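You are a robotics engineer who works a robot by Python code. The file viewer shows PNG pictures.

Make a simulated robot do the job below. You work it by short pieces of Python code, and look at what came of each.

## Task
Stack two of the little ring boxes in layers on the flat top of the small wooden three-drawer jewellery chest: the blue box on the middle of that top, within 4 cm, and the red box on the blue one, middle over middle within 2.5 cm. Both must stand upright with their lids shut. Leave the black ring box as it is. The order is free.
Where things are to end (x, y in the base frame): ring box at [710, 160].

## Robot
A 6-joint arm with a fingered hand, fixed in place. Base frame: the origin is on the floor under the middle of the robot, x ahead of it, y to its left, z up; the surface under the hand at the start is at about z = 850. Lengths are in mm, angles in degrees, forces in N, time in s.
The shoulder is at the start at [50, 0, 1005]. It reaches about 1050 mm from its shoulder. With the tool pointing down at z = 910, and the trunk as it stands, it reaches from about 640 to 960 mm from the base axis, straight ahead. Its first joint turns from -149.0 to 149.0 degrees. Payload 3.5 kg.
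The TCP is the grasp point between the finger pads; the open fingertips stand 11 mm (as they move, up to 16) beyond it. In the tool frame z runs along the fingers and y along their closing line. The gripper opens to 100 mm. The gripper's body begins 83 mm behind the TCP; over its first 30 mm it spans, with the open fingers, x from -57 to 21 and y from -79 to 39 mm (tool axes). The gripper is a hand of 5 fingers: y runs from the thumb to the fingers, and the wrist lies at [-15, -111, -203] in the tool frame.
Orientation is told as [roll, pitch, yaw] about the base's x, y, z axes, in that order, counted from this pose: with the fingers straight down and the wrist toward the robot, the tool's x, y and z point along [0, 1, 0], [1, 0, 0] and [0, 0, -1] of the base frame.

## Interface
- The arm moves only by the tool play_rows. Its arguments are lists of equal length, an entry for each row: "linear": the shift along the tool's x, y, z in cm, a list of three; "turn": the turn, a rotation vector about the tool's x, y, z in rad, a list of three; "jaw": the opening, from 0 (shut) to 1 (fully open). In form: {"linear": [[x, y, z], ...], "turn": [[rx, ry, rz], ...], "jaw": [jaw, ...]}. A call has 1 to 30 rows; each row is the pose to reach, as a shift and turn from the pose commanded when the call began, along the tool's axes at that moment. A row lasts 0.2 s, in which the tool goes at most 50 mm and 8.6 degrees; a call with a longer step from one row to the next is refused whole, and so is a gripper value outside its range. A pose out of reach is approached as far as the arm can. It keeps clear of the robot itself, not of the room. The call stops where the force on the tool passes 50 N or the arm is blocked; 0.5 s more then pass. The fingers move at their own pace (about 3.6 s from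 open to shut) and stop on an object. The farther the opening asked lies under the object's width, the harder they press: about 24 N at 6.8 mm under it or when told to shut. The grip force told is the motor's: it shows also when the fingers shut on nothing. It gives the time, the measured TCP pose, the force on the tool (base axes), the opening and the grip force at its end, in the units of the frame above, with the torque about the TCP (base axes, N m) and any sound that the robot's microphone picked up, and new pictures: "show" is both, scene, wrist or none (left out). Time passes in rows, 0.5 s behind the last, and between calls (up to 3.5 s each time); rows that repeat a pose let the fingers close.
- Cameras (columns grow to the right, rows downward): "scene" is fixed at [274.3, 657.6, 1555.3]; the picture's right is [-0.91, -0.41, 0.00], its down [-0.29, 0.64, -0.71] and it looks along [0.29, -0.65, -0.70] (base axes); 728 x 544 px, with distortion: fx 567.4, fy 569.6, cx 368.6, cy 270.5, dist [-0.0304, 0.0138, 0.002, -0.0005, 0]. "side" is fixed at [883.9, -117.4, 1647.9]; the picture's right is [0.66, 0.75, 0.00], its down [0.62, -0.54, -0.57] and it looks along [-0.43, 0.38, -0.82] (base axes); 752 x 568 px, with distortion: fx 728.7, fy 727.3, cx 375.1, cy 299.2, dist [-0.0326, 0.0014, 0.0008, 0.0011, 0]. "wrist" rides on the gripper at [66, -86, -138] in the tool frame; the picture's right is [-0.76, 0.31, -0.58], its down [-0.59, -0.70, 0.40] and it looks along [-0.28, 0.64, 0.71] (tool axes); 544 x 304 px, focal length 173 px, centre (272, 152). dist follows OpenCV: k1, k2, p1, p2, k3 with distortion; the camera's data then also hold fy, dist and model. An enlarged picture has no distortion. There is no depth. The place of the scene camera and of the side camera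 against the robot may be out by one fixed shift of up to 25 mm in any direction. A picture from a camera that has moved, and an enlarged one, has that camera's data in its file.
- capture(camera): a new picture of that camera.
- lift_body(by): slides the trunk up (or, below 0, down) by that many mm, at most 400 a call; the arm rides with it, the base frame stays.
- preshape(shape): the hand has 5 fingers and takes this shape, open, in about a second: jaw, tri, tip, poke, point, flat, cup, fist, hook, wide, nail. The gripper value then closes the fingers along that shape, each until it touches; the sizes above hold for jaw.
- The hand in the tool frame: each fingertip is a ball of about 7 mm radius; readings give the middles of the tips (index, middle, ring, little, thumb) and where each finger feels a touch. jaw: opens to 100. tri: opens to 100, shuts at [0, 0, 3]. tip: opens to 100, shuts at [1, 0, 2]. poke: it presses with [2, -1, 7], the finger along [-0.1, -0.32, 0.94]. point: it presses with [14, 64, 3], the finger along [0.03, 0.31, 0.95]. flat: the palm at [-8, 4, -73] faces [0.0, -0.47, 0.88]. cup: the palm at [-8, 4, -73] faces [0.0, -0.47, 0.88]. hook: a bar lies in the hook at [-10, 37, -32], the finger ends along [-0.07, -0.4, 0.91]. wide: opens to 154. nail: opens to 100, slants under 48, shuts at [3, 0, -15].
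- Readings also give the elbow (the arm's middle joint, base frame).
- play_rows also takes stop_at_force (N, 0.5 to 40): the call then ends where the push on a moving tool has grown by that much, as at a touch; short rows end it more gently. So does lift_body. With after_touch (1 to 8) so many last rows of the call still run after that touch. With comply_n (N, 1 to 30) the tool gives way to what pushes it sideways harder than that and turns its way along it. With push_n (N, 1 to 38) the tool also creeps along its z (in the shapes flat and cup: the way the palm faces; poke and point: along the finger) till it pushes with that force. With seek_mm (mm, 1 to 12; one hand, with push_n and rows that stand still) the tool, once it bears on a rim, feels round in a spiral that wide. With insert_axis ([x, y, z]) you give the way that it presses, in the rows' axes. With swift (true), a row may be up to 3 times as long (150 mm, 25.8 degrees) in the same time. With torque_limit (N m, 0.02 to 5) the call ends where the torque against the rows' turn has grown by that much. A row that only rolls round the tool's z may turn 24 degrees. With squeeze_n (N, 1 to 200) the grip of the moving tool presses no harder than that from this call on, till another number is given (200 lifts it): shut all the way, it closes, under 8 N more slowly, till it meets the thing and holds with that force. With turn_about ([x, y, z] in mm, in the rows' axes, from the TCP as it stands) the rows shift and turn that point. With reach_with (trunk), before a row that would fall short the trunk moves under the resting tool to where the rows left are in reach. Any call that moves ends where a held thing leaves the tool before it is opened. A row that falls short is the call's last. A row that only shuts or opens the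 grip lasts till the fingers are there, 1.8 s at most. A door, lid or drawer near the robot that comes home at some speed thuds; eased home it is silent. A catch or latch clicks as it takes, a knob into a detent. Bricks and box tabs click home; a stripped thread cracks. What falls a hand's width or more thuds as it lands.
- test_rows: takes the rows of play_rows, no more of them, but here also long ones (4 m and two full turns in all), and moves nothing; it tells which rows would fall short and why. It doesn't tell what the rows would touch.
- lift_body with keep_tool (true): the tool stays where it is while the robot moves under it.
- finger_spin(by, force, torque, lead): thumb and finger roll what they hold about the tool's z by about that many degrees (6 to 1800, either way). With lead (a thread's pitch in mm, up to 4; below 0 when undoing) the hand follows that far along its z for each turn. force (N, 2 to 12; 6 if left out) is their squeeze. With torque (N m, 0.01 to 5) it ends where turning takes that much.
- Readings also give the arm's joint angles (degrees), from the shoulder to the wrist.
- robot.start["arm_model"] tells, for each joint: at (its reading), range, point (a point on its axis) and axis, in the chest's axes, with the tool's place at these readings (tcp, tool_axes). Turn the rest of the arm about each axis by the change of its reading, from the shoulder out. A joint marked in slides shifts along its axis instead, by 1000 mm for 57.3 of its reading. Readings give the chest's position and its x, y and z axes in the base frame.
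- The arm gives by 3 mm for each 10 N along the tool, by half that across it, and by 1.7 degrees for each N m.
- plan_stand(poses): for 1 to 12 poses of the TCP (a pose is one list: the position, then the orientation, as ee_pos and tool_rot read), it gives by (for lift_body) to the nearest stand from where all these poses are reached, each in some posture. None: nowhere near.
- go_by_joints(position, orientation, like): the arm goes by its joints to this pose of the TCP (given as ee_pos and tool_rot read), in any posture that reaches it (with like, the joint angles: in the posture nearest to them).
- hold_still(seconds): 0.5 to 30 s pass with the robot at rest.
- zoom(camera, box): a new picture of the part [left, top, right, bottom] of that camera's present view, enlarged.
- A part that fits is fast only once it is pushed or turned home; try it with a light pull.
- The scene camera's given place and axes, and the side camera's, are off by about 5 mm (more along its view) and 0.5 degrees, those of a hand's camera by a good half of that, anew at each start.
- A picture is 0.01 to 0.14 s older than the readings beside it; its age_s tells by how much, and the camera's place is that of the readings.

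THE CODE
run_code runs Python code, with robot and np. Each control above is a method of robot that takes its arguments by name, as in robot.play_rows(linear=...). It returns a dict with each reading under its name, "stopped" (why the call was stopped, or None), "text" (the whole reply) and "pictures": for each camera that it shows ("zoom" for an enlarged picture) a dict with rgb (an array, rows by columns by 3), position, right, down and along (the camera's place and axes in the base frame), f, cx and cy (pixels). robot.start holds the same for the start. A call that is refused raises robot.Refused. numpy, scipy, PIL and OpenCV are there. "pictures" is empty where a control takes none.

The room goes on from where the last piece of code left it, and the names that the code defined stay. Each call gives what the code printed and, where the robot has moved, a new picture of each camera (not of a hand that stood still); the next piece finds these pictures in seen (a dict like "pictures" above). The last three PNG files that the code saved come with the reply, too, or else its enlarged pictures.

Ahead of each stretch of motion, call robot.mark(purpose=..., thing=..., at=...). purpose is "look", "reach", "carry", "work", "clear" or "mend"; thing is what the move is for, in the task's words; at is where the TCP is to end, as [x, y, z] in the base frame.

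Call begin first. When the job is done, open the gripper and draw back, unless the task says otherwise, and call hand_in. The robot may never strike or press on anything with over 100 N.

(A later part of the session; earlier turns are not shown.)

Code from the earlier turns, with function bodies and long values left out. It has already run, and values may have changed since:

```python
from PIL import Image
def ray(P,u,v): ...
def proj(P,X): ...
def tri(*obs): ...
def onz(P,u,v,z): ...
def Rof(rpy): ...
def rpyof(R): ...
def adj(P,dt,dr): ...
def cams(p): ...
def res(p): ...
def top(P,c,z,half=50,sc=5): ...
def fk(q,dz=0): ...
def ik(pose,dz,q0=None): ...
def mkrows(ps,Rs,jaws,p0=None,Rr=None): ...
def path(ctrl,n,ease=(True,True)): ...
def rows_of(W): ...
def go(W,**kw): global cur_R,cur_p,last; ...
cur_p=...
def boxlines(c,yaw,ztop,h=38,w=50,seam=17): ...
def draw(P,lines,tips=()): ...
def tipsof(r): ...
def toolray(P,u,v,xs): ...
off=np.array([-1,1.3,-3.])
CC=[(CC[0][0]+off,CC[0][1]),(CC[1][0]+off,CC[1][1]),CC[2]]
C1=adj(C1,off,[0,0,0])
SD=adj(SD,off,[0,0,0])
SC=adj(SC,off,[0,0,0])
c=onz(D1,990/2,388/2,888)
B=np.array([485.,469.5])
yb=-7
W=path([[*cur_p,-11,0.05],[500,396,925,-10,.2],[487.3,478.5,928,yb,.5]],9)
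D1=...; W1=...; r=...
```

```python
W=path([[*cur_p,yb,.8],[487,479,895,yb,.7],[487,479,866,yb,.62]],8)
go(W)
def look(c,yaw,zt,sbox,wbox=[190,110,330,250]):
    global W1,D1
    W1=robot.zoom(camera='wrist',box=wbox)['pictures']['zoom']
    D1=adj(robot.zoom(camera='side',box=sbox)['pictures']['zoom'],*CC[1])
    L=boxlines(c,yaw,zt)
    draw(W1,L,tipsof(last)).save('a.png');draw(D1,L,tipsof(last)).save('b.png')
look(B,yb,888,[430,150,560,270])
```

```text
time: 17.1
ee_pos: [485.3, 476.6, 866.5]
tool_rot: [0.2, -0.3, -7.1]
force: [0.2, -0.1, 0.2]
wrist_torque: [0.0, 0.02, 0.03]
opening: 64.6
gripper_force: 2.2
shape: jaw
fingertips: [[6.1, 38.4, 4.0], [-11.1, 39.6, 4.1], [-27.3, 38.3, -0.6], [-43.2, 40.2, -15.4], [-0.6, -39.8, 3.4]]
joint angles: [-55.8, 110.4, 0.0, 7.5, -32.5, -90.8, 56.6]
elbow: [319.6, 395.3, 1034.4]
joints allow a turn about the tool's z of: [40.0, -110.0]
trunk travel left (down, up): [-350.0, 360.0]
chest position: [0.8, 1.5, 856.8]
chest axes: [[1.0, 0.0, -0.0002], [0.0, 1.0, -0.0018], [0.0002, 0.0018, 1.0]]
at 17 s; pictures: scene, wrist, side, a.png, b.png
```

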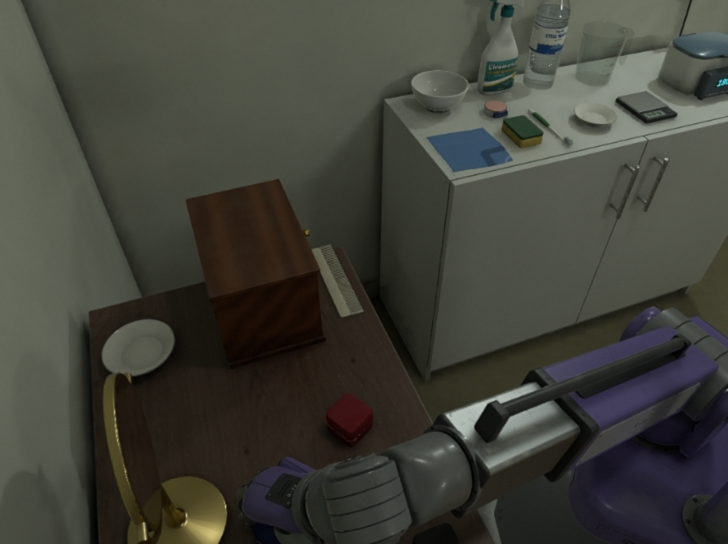

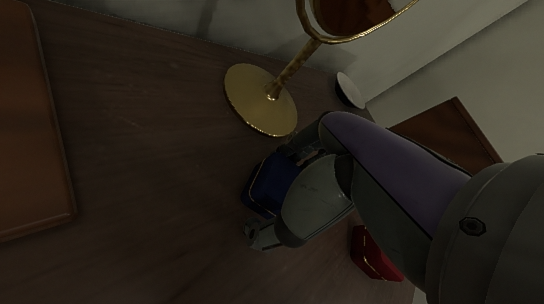

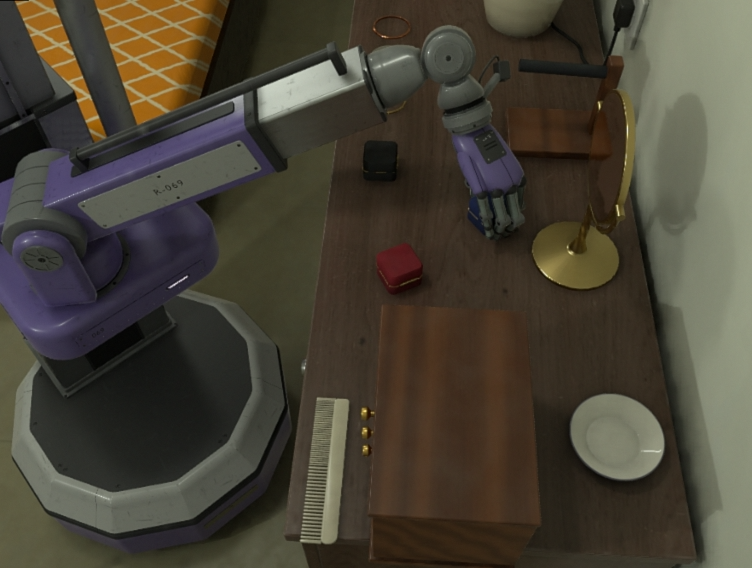

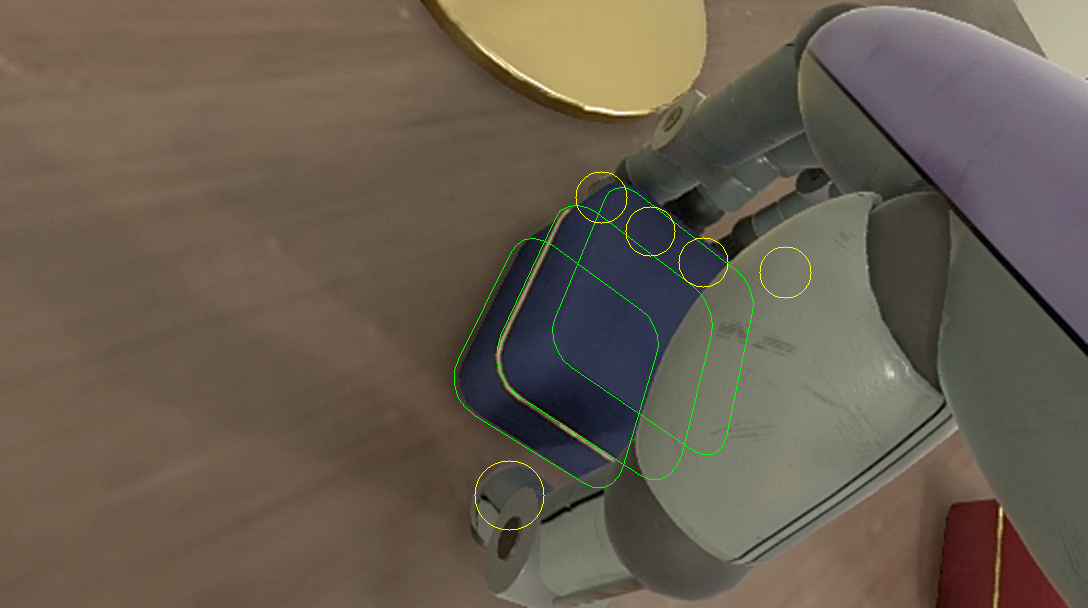

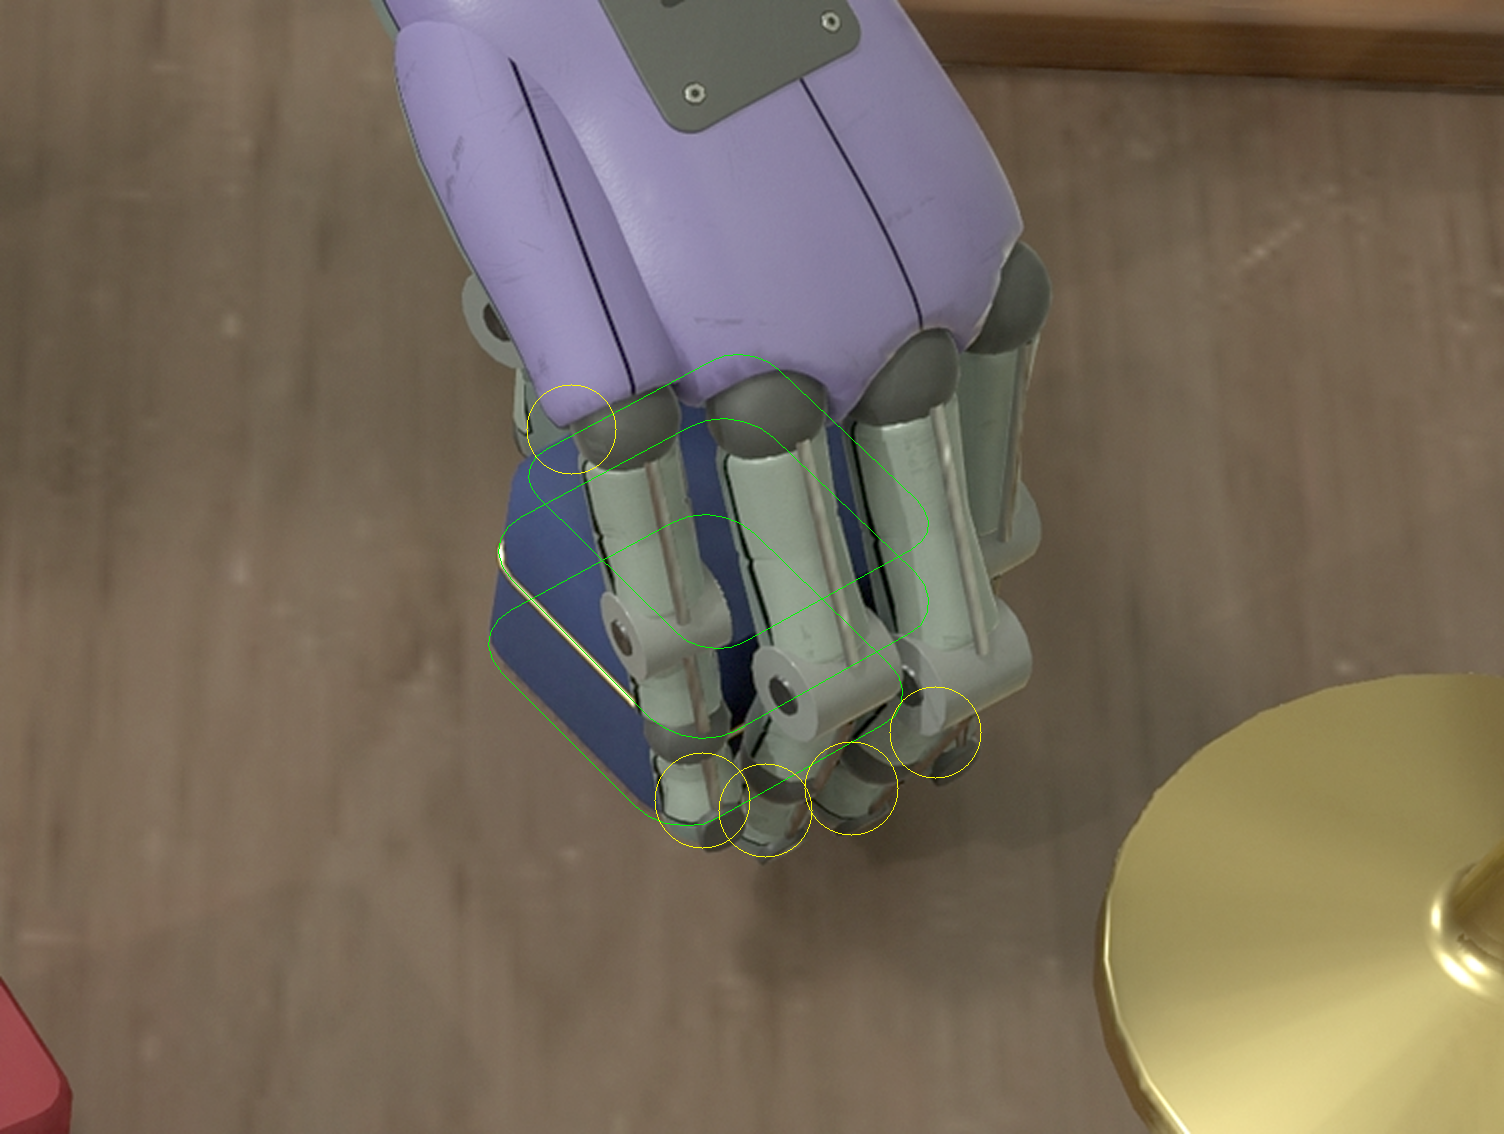

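```python
go([[*cur_p,yb,.44]]*3,squeeze_n=6)
look(B,yb,888,[430,150,560,270])
```

```text
time: 18.9
ee_pos: [485.3, 476.7, 866.6]
tool_rot: [0.2, -0.3, -7.1]
force: [-0.5, 0.8, 0.1]
mean force: [0.18, 0.06, -0.07]
wrist_torque: [0.01, -0.01, 0.03]
opening: 44.4
gripper_force: 5.4
shape: jaw
fingertips: [[6.2, 29.0, 3.8], [-10.6, 28.7, 4.4], [-26.9, 27.4, 1.0], [-42.7, 25.0, -12.6], [1.1, -31.5, 2.9]]
touch: [[6.4, 23.7, 2.9], [-11.8, 23.5, 4.2], [-27.2, 22.4, -0.2], -, [-0.6, -25.2, 2.5]]
joint angles: [-55.8, 110.4, 0.0, 7.5, -32.5, -90.8, 56.6]
elbow: [318.9, 393.5, 1032.6]
joints allow a turn about the tool's z of: [40.0, -110.0]
trunk travel left (down, up): [-350.0, 360.0]
chest position: [0.8, 1.6, 856.8]
chest axes: [[1.0, 0.0, -0.0002], [0.0, 1.0, -0.0018], [0.0002, 0.0018, 1.0]]
at 19 s; pictures: scene, wrist, side, a.png, b.png
```

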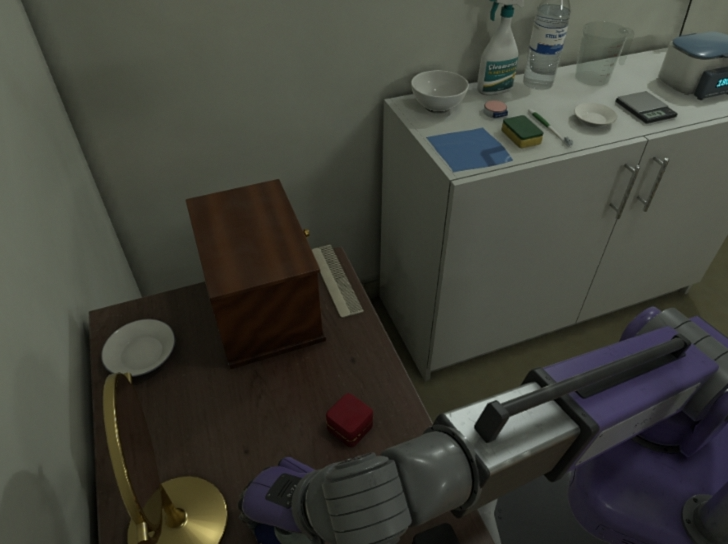

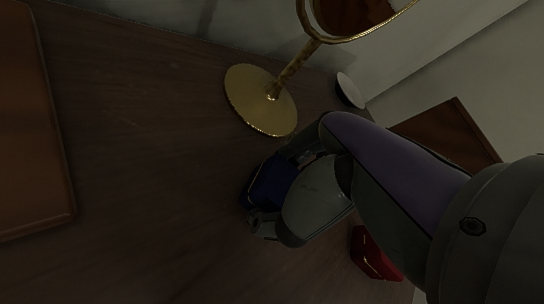

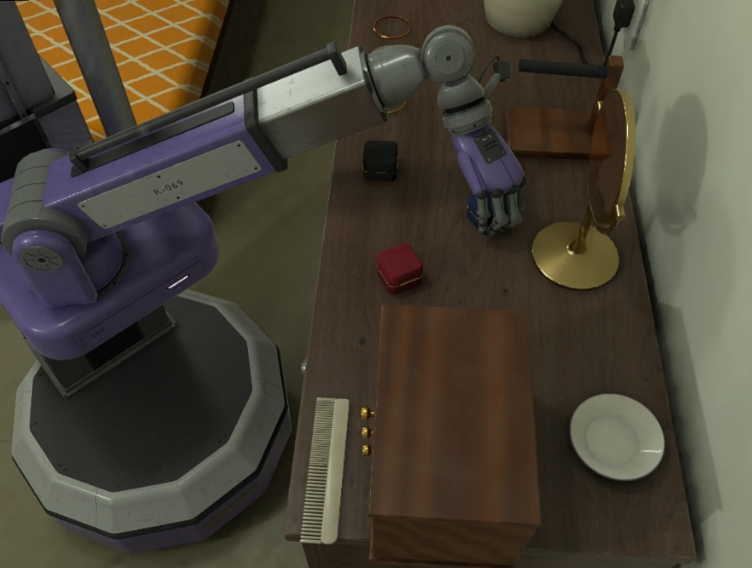

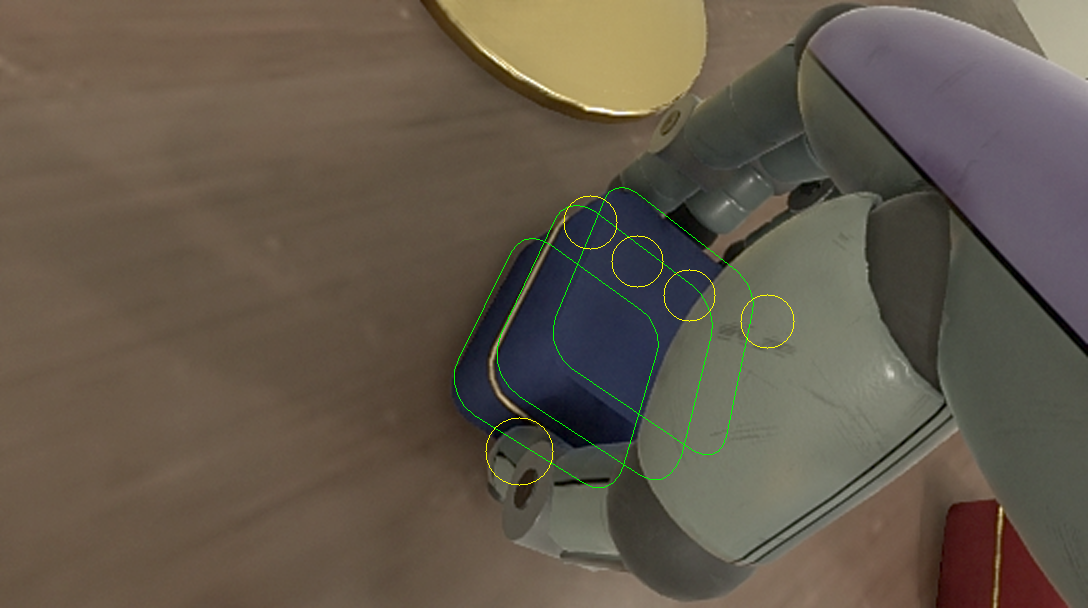

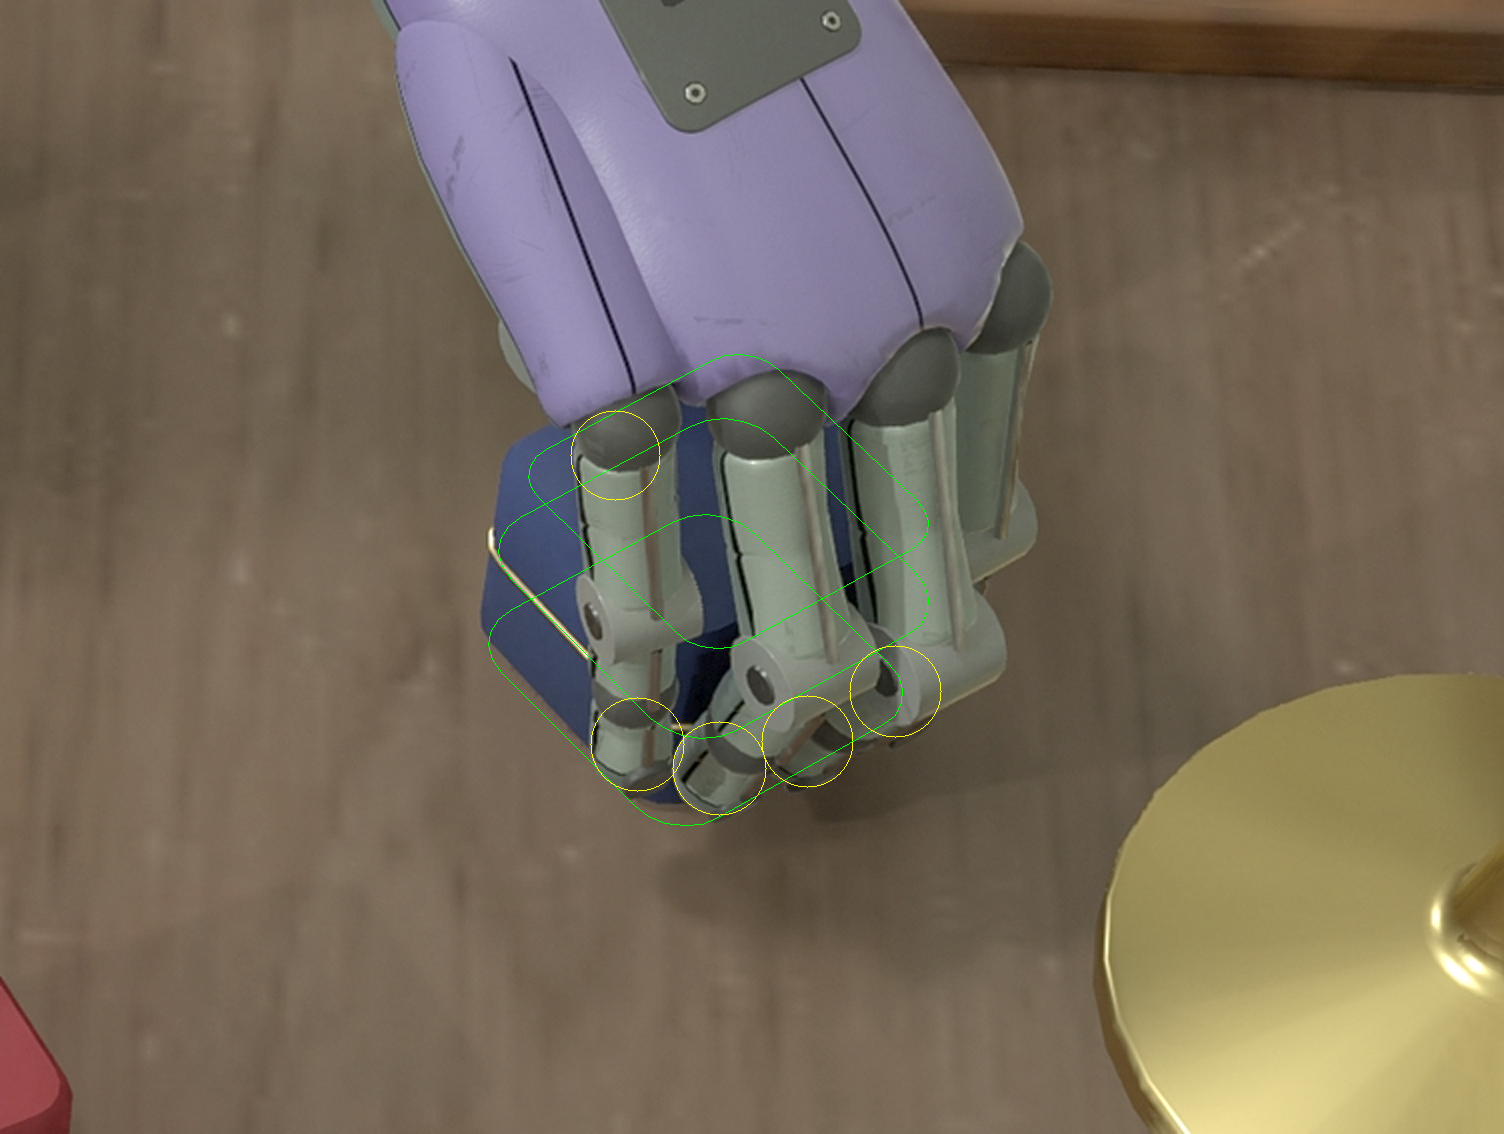

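```python
robot.mark(purpose='carry',thing='blue ring box',at=[712,165.5,1026])
go(path([[*cur_p,yb,.44],[485,474,910,yb,.44]],4))
pe=np.array(last['ee_pos']);Rt=Rof(last['tool_rot']);cb=pe+Rt@[-7,-1,-21.5]
look(cb,yb,cb[2],[430,150,560,270])
```

```text
time: 20.1
ee_pos: [483.3, 471.2, 912.5]
tool_rot: [0.2, -0.3, -7.1]
force: [-0.4, -0.4, -0.3]
wrist_torque: [0.02, 0.0, 0.0]
opening: 44.8
gripper_force: 4.0
shape: jaw
fingertips: [[6.0, 29.4, 3.9], [-10.6, 28.7, 4.4], [-26.9, 27.4, 1.0], [-42.7, 25.0, -12.6], [0.6, -32.7, 3.6]]
touch: [[6.1, 24.2, 3.8], [-11.3, 23.2, 4.3], [-27.1, 21.7, 0.9], -, [0.3, -27.1, 2.2]]
joint angles: [-55.6, 114.4, 0.0, 8.2, -32.5, -94.1, 54.3]
elbow: [319.2, 392.3, 1072.7]
joints allow a turn about the tool's z of: [40.0, -110.0]
trunk travel left (down, up): [-350.0, 360.0]
chest position: [0.8, 1.5, 856.8]
chest axes: [[1.0, 0.0, -0.0003], [0.0, 1.0, -0.0018], [0.0003, 0.0018, 1.0]]
at 20 s; pictures: scene, wrist, side, a.png, b.png
```

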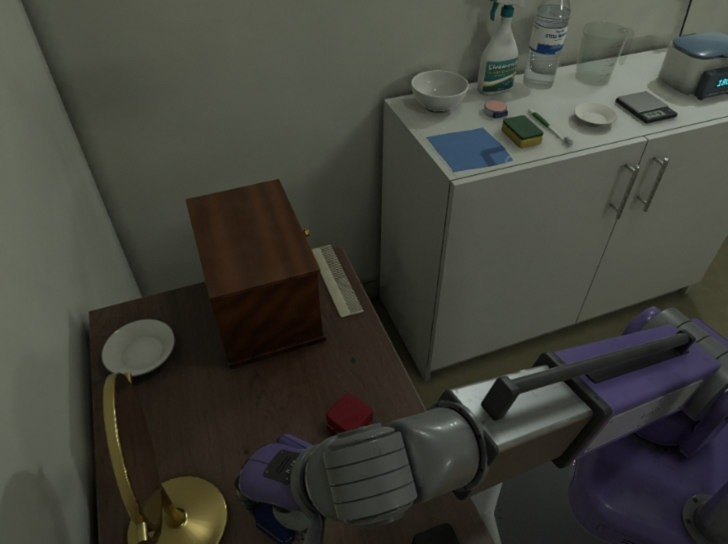

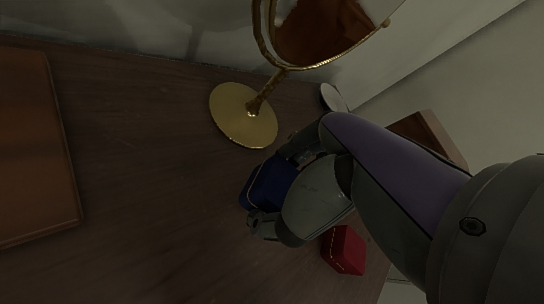

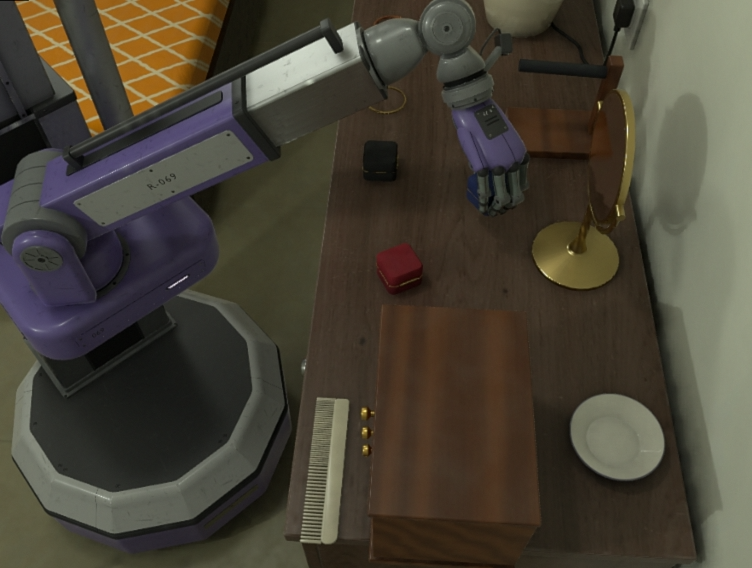

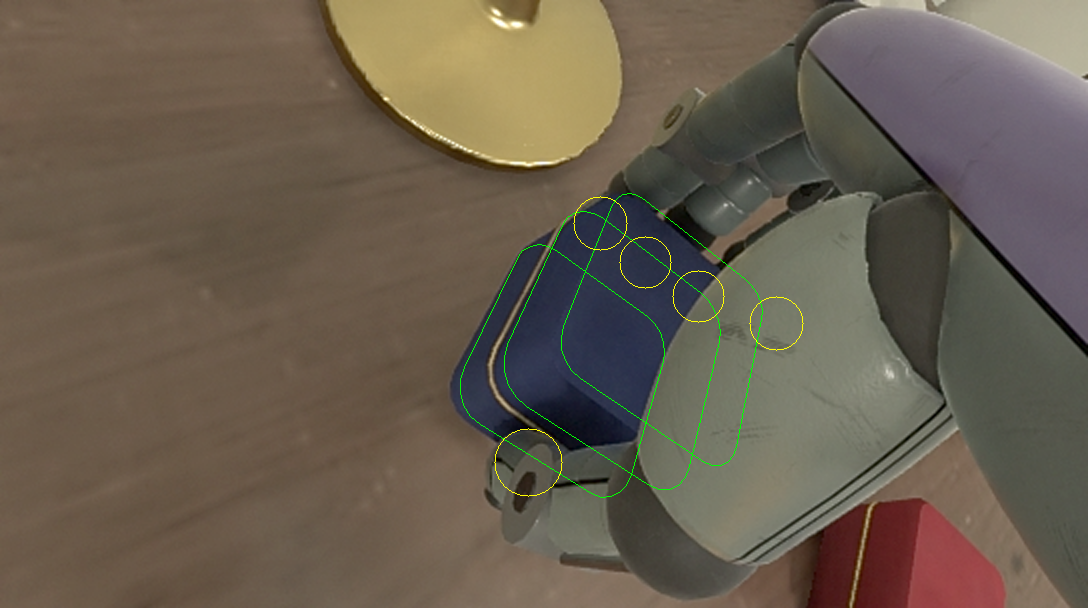

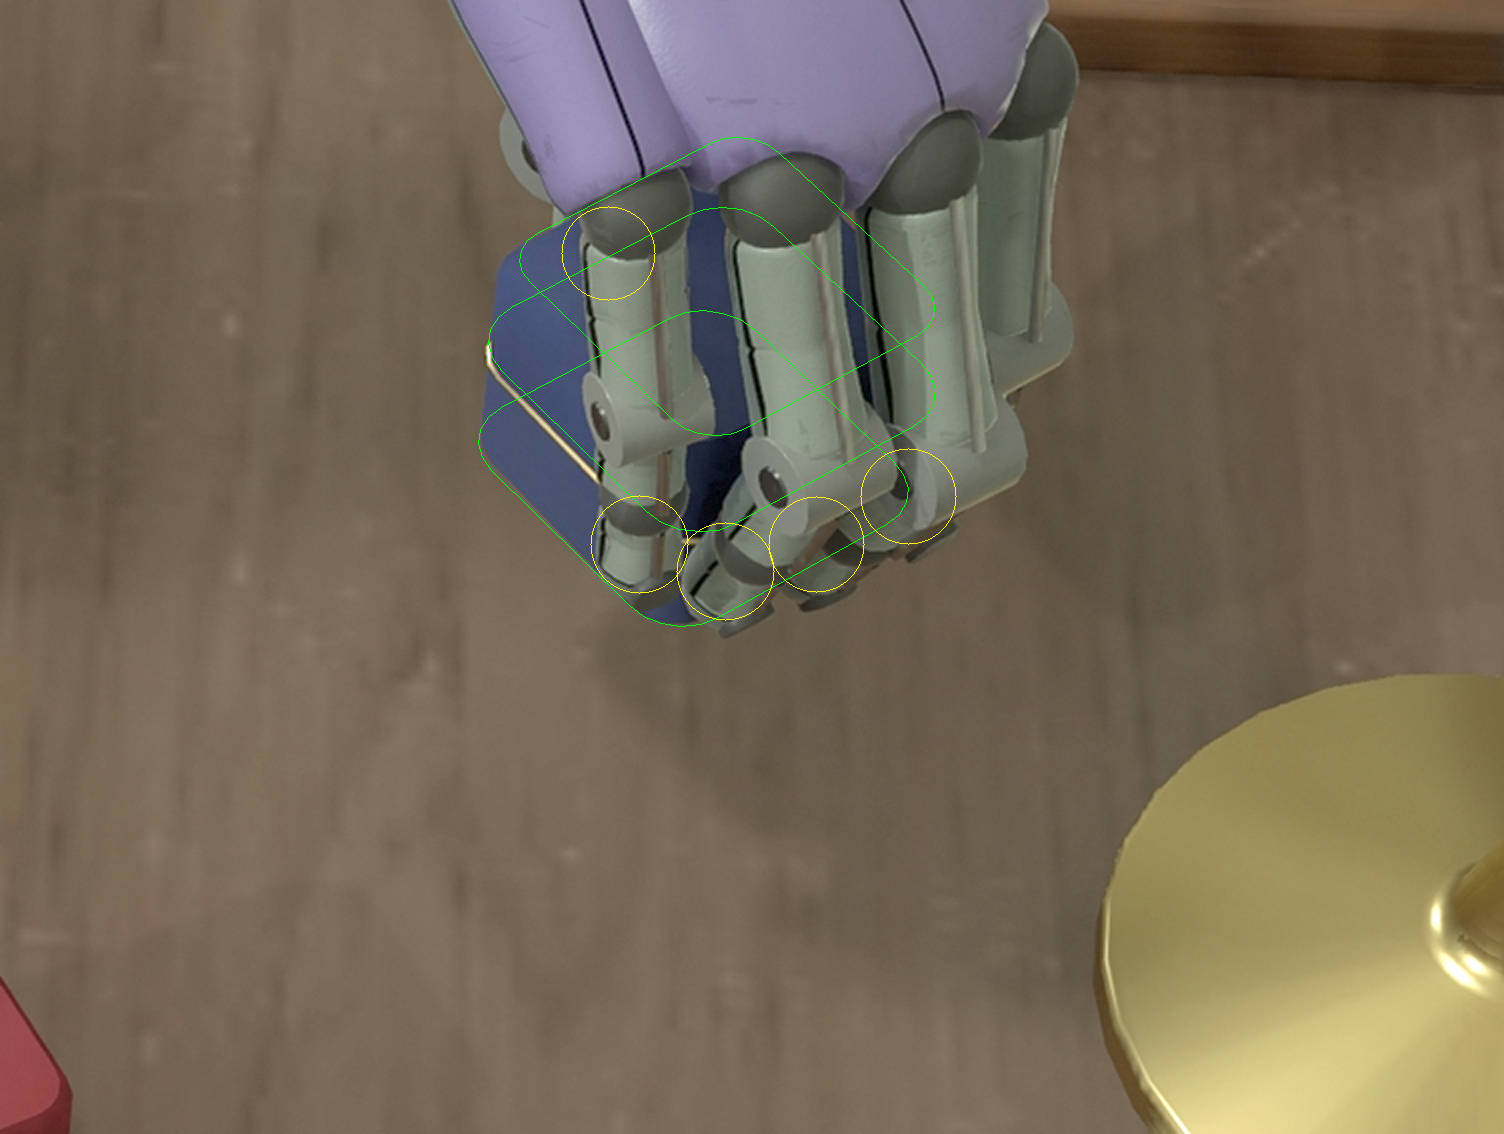

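```python
yp=-12
T=np.array([708.5,159.]);tp=T+(Rof([0,0,yp])@[7,2,0])[:2];print(tp)
cmd=tp+[1.5,1]
W=path([[*cur_p,yb,.41],[485,420,1075,-8,.41],[*cmd,1085,yp,.41],[*cmd,1036,yp,.41]],20)
print(np.c_[W[:,:3],(392-(W[:,0]-W[:,1]))/1.414,np.r_[0,np.linalg.norm(np.diff(W[:,:3],axis=0),axis=1)]].round())
t=robot.test_rows(**rows_of(W))['text'];print(t)
d=(392-(W[:,0]-W[:,1]))/1.414
if t.startswith('every') and W[(d<90)&(d>-60),2].min()>1050:
    go(W)
    pe=np.array(last['ee_pos']);Rt=Rof(last['tool_rot']);cb=pe+Rt@[-7,-2,-21.5]
    u,v=proj(SD,cb);look(cb,yp,cb[2],[int(u-75),int(v-70),int(u+75),int(v+70)])
    u,v=proj(SC,cb);C1=adj(robot.zoom(camera='scene',box=[int(u-65),int(v-50),int(u+65),int(v+60)])['pictures']['zoom'],*CC[0]);draw(C1,boxlines(cb,yp,cb[2])).save('c.png')
```

```text
[711.91167704 165.43120982]
[[ 485.  473.  913.  269.    0.]
 [ 485.  470.  923.  266.   10.]
 [ 486.  464.  938.  262.   17.]
 [ 488.  454.  960.  253.   23.]
 [ 493.  440.  986.  240.   30.]
 [ 502.  422. 1013.  221.   34.]
 [ 514.  401. 1036.  197.   34.]
 [ 530.  378. 1054.  170.   34.]
 [ 548.  353. 1067.  139.   34.]
 [ 569.  328. 1075.  107.   34.]
 [ 591.  303. 1079.   74.   34.]
 [ 613.  278. 1080.   40.   34.]
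 [ 636.  253. 1080.    7.   34.]
 [ 658.  228. 1078.  -27.   34.]
 [ 678.  205. 1074.  -57.   31.]
 [ 694.  187. 1067.  -81.   25.]
 [ 706.  175. 1058.  -98.   19.]
 [ 712.  168. 1047. -107.   14.]
 [ 713.  167. 1039. -109.    8.]
 [ 713.  166. 1036. -110.    3.]]
every row is in reach
fingertips at the last pose, as now bent (base frame): [[743.0, 164.0, 1033.0], [738.0, 148.0, 1033.0], [734.0, 133.0, 1036.0], [728.0, 117.0, 1049.0], [680.0, 172.0, 1034.0]]
time: 25.1
ee_pos: [710.5, 165.6, 1037.6]
tool_rot: [0.0, -0.1, -12.0]
force: [1.1, 0.1, -0.3]
wrist_torque: [-0.03, 0.02, 0.01]
opening: 43.7
gripper_force: 5.9
shape: jaw
fingertips: [[6.2, 28.6, 3.7], [-11.1, 28.0, 4.5], [-27.0, 26.7, 0.5], [-43.2, 24.7, -12.0], [0.8, -31.8, 3.2]]
touch: [[6.1, 22.5, 3.1], [-9.3, 23.4, 3.7], [-27.4, 21.6, -0.1], -, [1.0, -27.2, 3.3]]
joint angles: [-17.4, 123.7, 0.0, 12.1, -17.1, -90.1, 24.0]
elbow: [518.6, 146.6, 1185.2]
joints allow a turn about the tool's z of: [50.0, -80.0]
trunk travel left (down, up): [-350.0, 360.0]
chest position: [1.3, 0.9, 856.8]
chest axes: [[1.0, 0.0, -0.0008], [0.0, 1.0, -0.0011], [0.0008, 0.0011, 1.0]]
at 25 s; pictures: scene, wrist, side, a.png, b.png, c.png
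```

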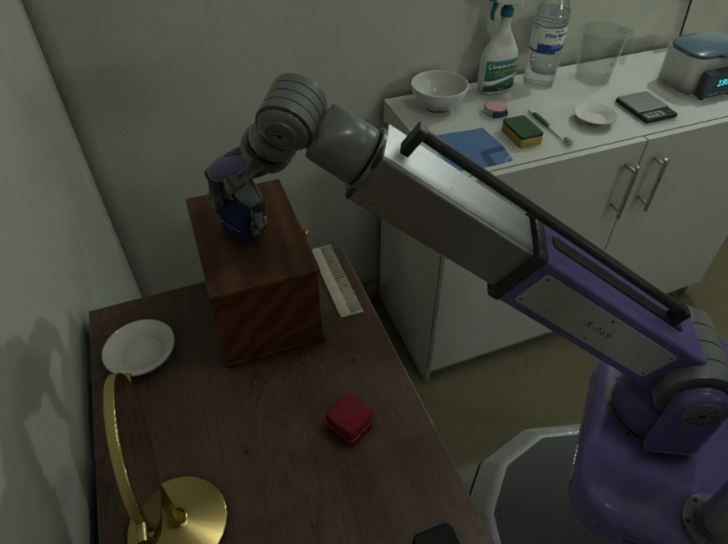

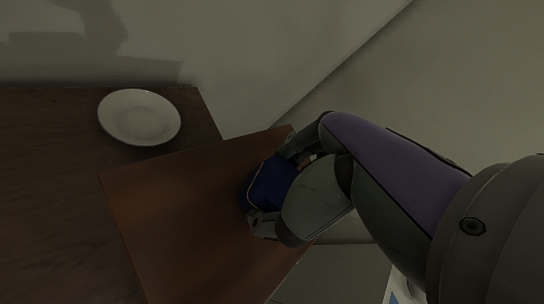

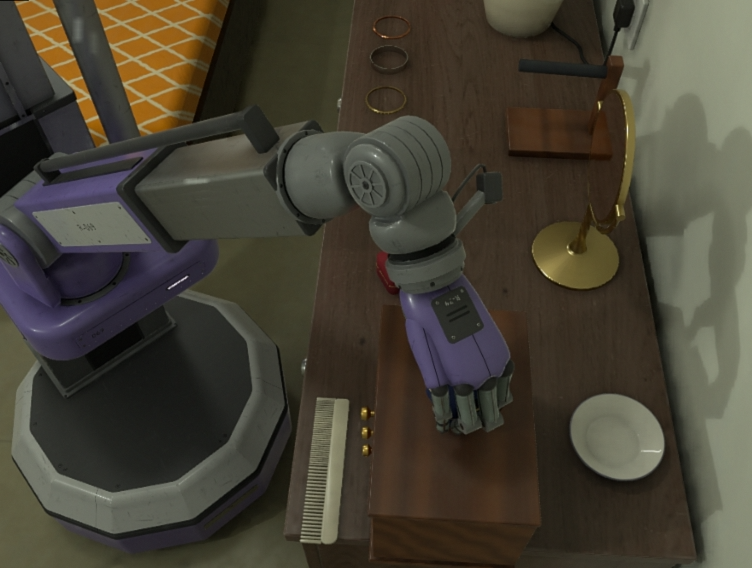

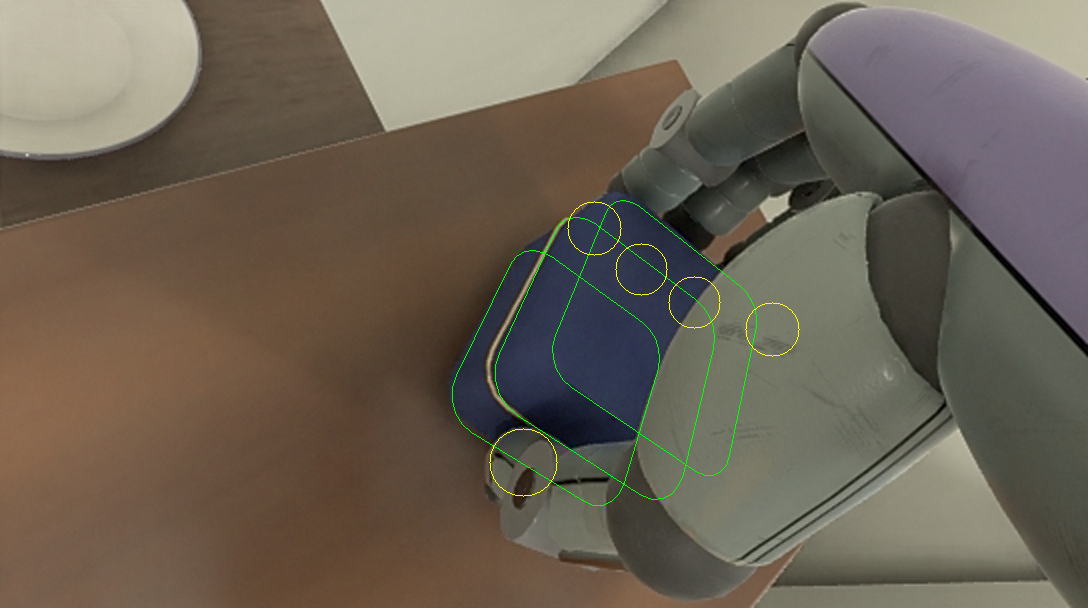

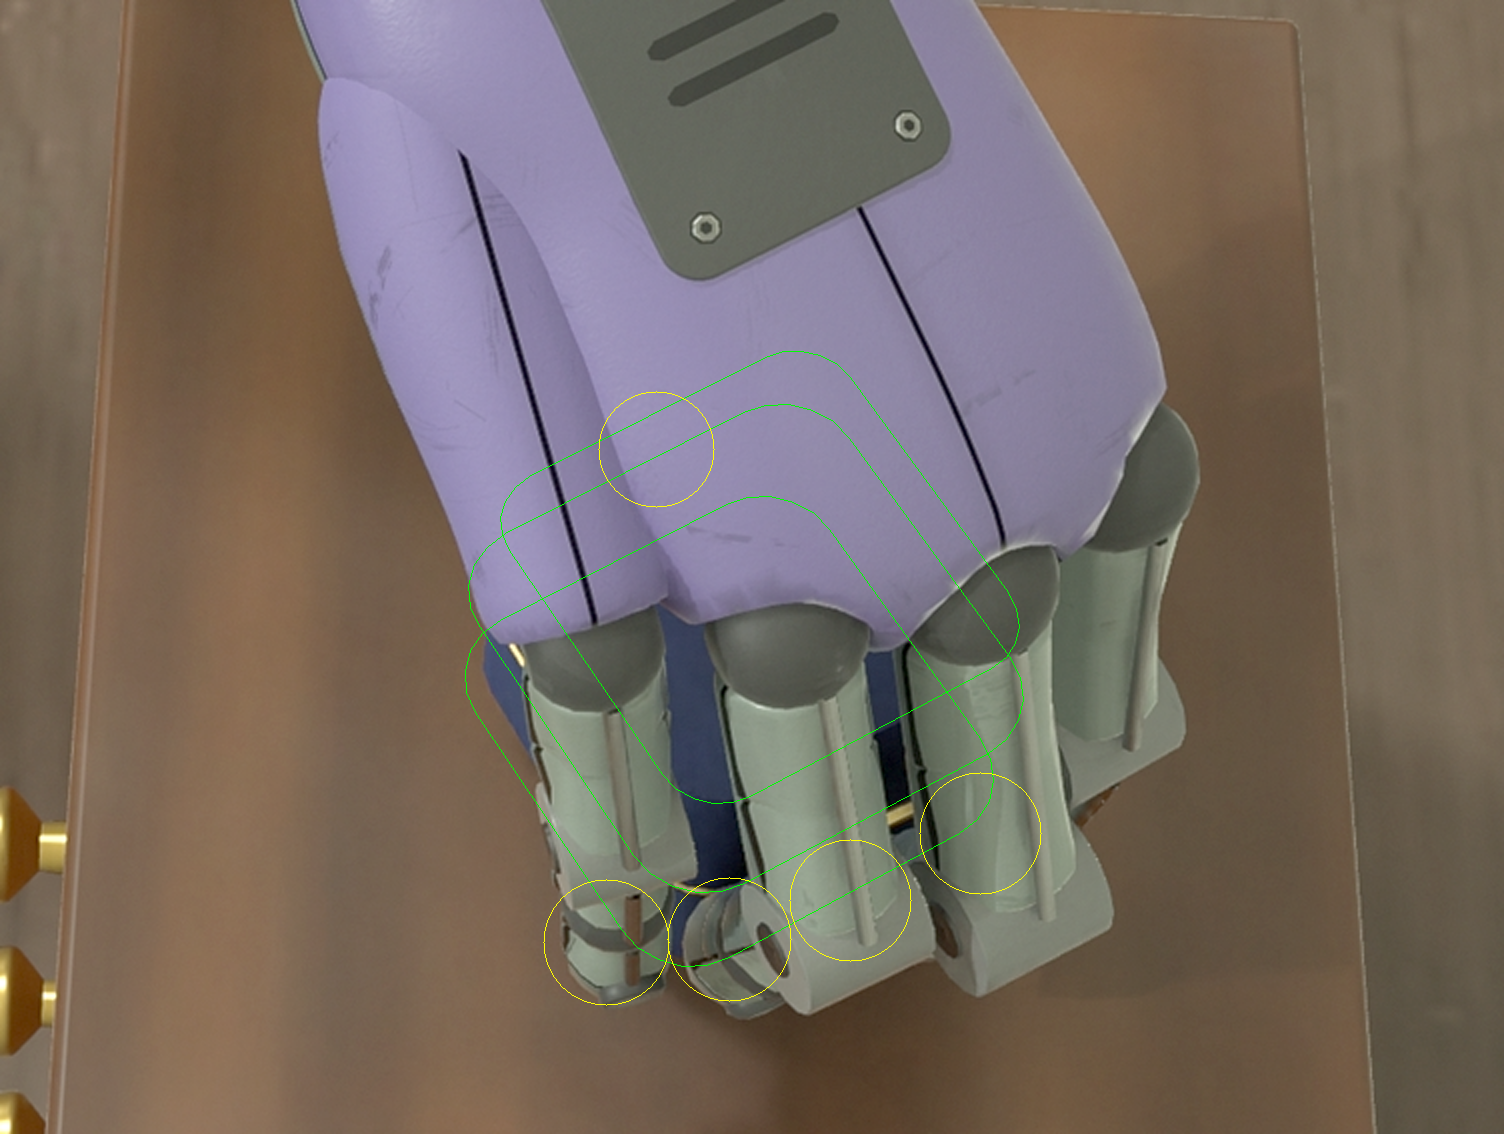

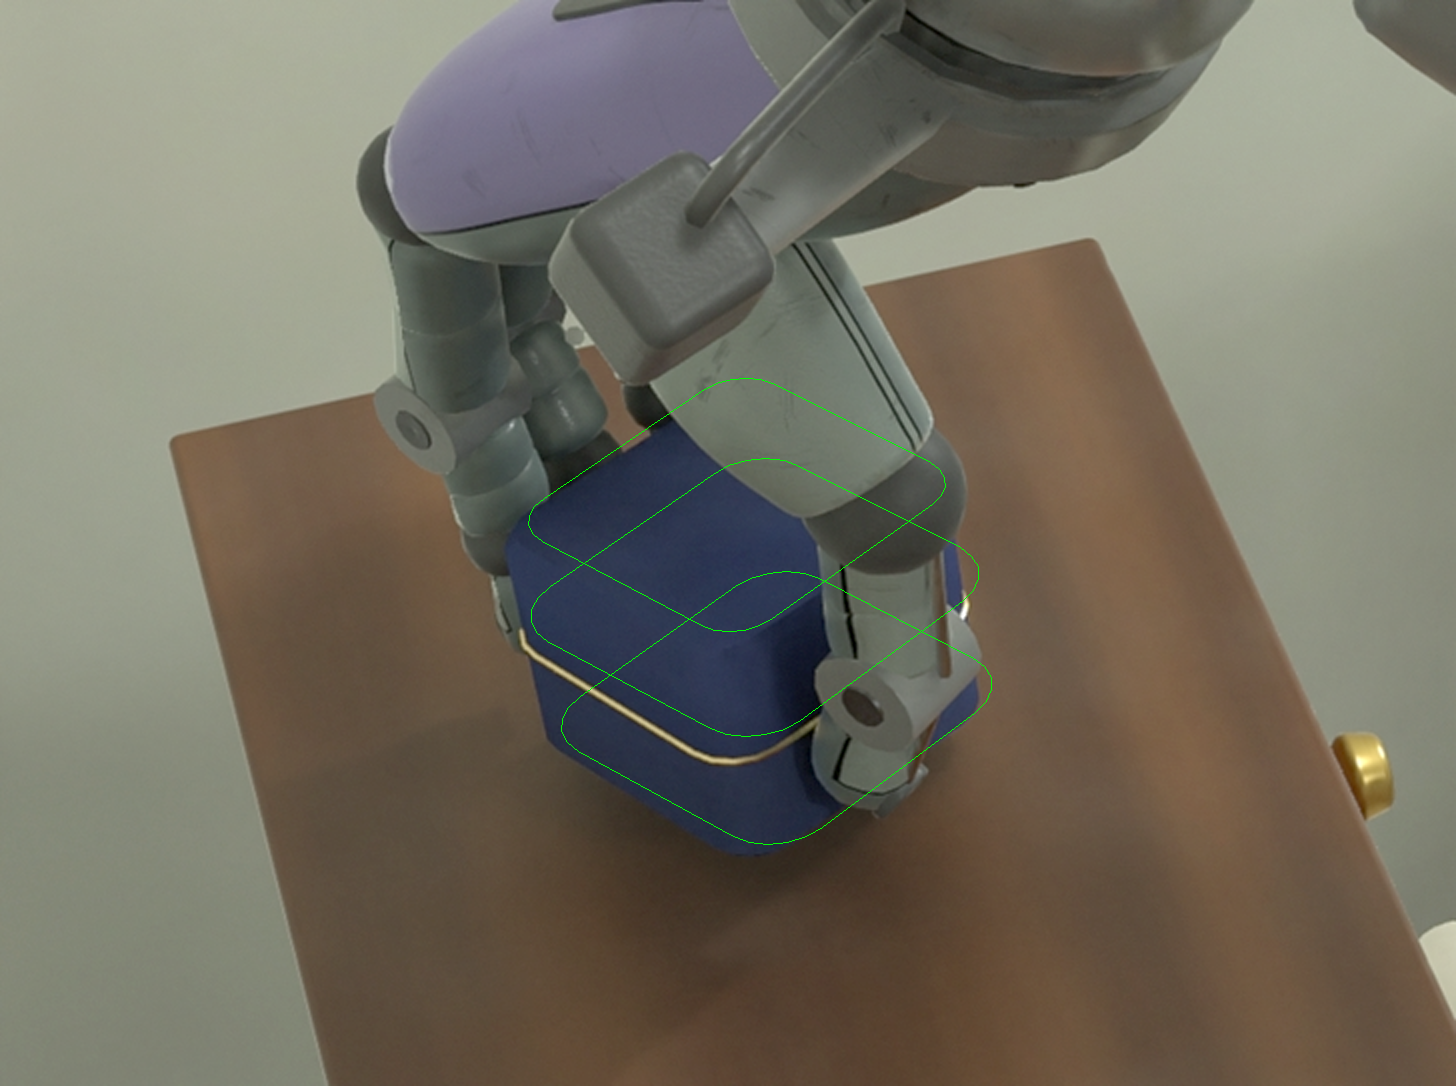

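```python
go([[*cmd,z,yp,.41] for z in np.arange(1034,1020.9,-1.5)],stop_at_force=2)
```

```text
time: 27.3
ee_pos: [711.5, 165.3, 1028.9]
tool_rot: [0.0, -0.1, -12.0]
force: [0.0, 1.3, 1.0]
wrist_torque: [-0.01, 0.03, -0.01]
opening: 43.4
gripper_force: 5.9
shape: jaw
fingertips: [[6.2, 28.6, 3.7], [-11.1, 28.0, 4.5], [-27.1, 28.1, 0.6], [-43.2, 24.7, -12.0], [0.1, -32.6, 2.9]]
touch: [[5.2, 22.5, 3.0], [-9.9, 23.2, 4.9], [-25.2, 22.2, -0.1], -, [-0.1, -27.6, 3.1]]
joint angles: [-17.4, 123.0, 0.0, 11.8, -17.1, -89.6, 24.2]
elbow: [520.5, 149.2, 1177.6]
joints allow a turn about the tool's z of: [50.0, -80.0]
trunk travel left (down, up): [-353.0, 357.0]
chest position: [1.2, 0.9, 856.8]
chest axes: [[1.0, 0.0, -0.0007], [0.0, 1.0, -0.0011], [0.0007, 0.0011, 1.0]]
stopped in row 8: the force on the tool changed by as much as was asked; the commanded pose now lies on the row's line, as far along as the tool got
at 27 s; pictures: scene, wrist, side
```

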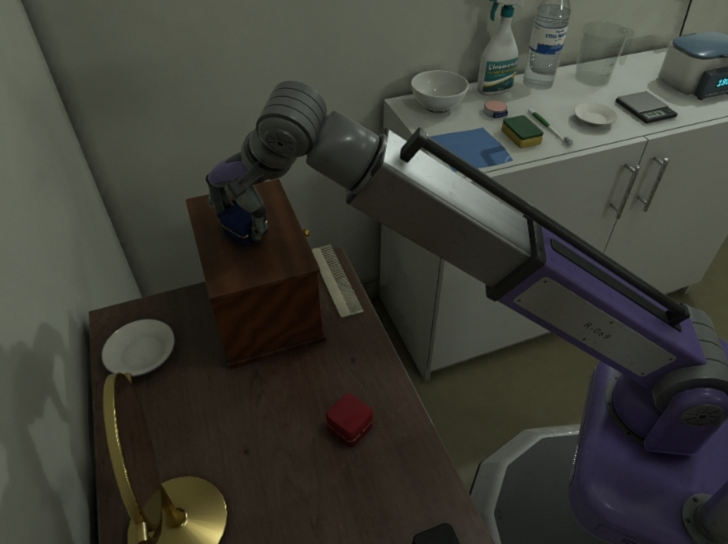

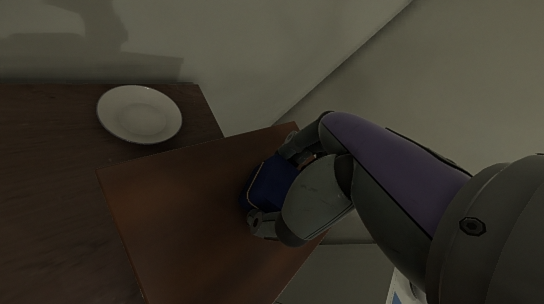

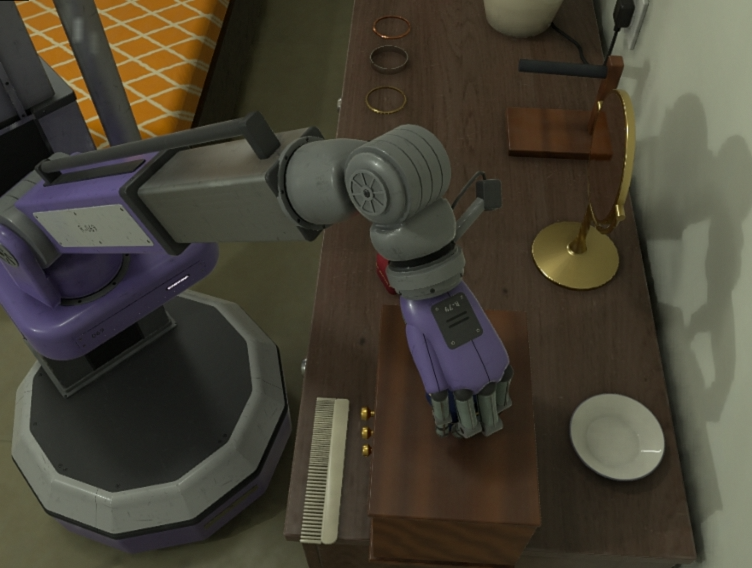

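```python
cur_p=np.array([*cmd,1028.3]);cur_R=Rof([0,0,yp])
Rd=np.array([474.2,304.]);yr=-15.5
gr=Rd+(Rof([0,0,yr])@[7,1.5,0])[:2];cr=gr+[1.6,1.8]
robot.mark(purpose='clear',thing='blue ring box',at=[712,165.5,1078])
go([[*cur_p,yp,.68]]+[[*cmd,z,yp,.68] for z in (1032,1043,1060,1078)])
if not last['stopped'] and last['opening']>62:
    W=path([[*cur_p,yp,.68],[690,180,1100,yp,.68],[*cr,1095,yr,.68],[*cr,930,yr,.68],[*cr,866.5,yr,.66]],20,ease=(True,True))
    d=(392-(W[:,0]-W[:,1]))/1.414
    print(np.c_[W[:,:3],d,np.r_[0,np.linalg.norm(np.diff(W[:,:3],axis=0),axis=1)]].round())
    t=robot.test_rows(**rows_of(W))['text'];print(t)
    if t.startswith('every') and W[d<100,2].min()>1040 and abs(last['ee_pos'][2]-1079)<3.5:
        robot.mark(purpose='reach',thing='red ring box',at=[float(gr[0]),float(gr[1]),866.5])
        go(W)
        look(Rd,yr,888,[340,200,470,320])
        Bz=adj(robot.zoom(camera='side',box=[350,295,570,530])['pictures']['zoom'],*CC[1]);draw(Bz,boxlines(T,yp,1049)).save('c.png')
```

```text
time: 29.9
ee_pos: [712.0, 164.3, 1077.1]
tool_rot: [0.0, -0.1, -11.9]
force: [0.1, -0.1, -0.2]
wrist_torque: [0.0, -0.01, -0.01]
opening: 67.1
gripper_force: 0.1
shape: jaw
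fingertips: [[5.8, 40.7, 4.0], [-11.1, 41.0, 4.8], [-28.3, 41.1, 0.3], [-42.7, 41.4, -15.3], [0.1, -43.5, 2.6]]
joint angles: [-17.3, 126.3, 0.0, 13.4, -17.1, -92.6, 23.2]
elbow: [522.1, 148.9, 1223.4]
joints allow a turn about the tool's z of: [50.0, -80.0]
trunk travel left (down, up): [-353.0, 357.0]
chest position: [1.3, 0.9, 856.8]
chest axes: [[1.0, 0.0, -0.0008], [0.0, 1.0, -0.0011], [0.0008, 0.0011, 1.0]]
[[ 711.  168. 1080. -107.    0.]
 [ 704.  172. 1084.  -99.   10.]
 [ 691.  180. 1089.  -84.   16.]
 [ 672.  192. 1094.  -62.   23.]
 [ 647.  207. 1096.  -34.   29.]
 [ 619.  224. 1098.   -2.   32.]
 [ 592.  242. 1098.   30.   32.]
 [ 564.  259. 1096.   61.   32.]
 [ 537.  276. 1091.   92.   32.]
 [ 512.  292. 1079.  122.   32.]
 [ 491.  305. 1058.  146.   32.]
 [ 480.  311. 1029.  158.   32.]
 [ 479.  312.  996.  159.   32.]
 [ 479.  312.  964.  159.   32.]
 [ 479.  312.  934.  159.   30.]
 [ 479.  312.  910.  159.   24.]
 [ 479.  312.  891.  159.   19.]
 [ 479.  312.  877.  159.   14.]
 [ 479.  312.  869.  159.    8.]
 [ 479.  312.  866.  159.    3.]]
every row is in reach
fingertips at the last pose, as now bent (base frame): [[519.0, 305.0, 861.0], [515.0, 289.0, 861.0], [510.0, 272.0, 865.0], [507.0, 258.0, 880.0], [437.0, 322.0, 861.0]]
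time: 34.7
ee_pos: [479.3, 309.5, 865.4]
tool_rot: [0.3, -0.2, -15.4]
force: [-0.2, 0.0, -0.9]
wrist_torque: [0.0, -0.02, -0.01]
opening: 66.2
gripper_force: 0.0
shape: jaw
fingertips: [[6.1, 39.3, 3.5], [-11.1, 40.1, 3.3], [-28.3, 41.1, 0.3], [-42.5, 40.8, -15.4], [-0.1, -42.0, 3.3]]
joint angles: [-45.6, 115.0, 0.0, 1.0, -31.9, -93.9, 52.9]
elbow: [302.7, 256.2, 1027.9]
joints allow a turn about the tool's z of: [40.0, -10.0]
trunk travel left (down, up): [-353.0, 357.0]
chest position: [0.8, 1.2, 856.8]
chest axes: [[1.0, 0.0, -0.0002], [0.0, 1.0, -0.0014], [0.0002, 0.0014, 1.0]]
at 35 s; pictures: scene, wrist, side, a.png, b.png, c.png
```

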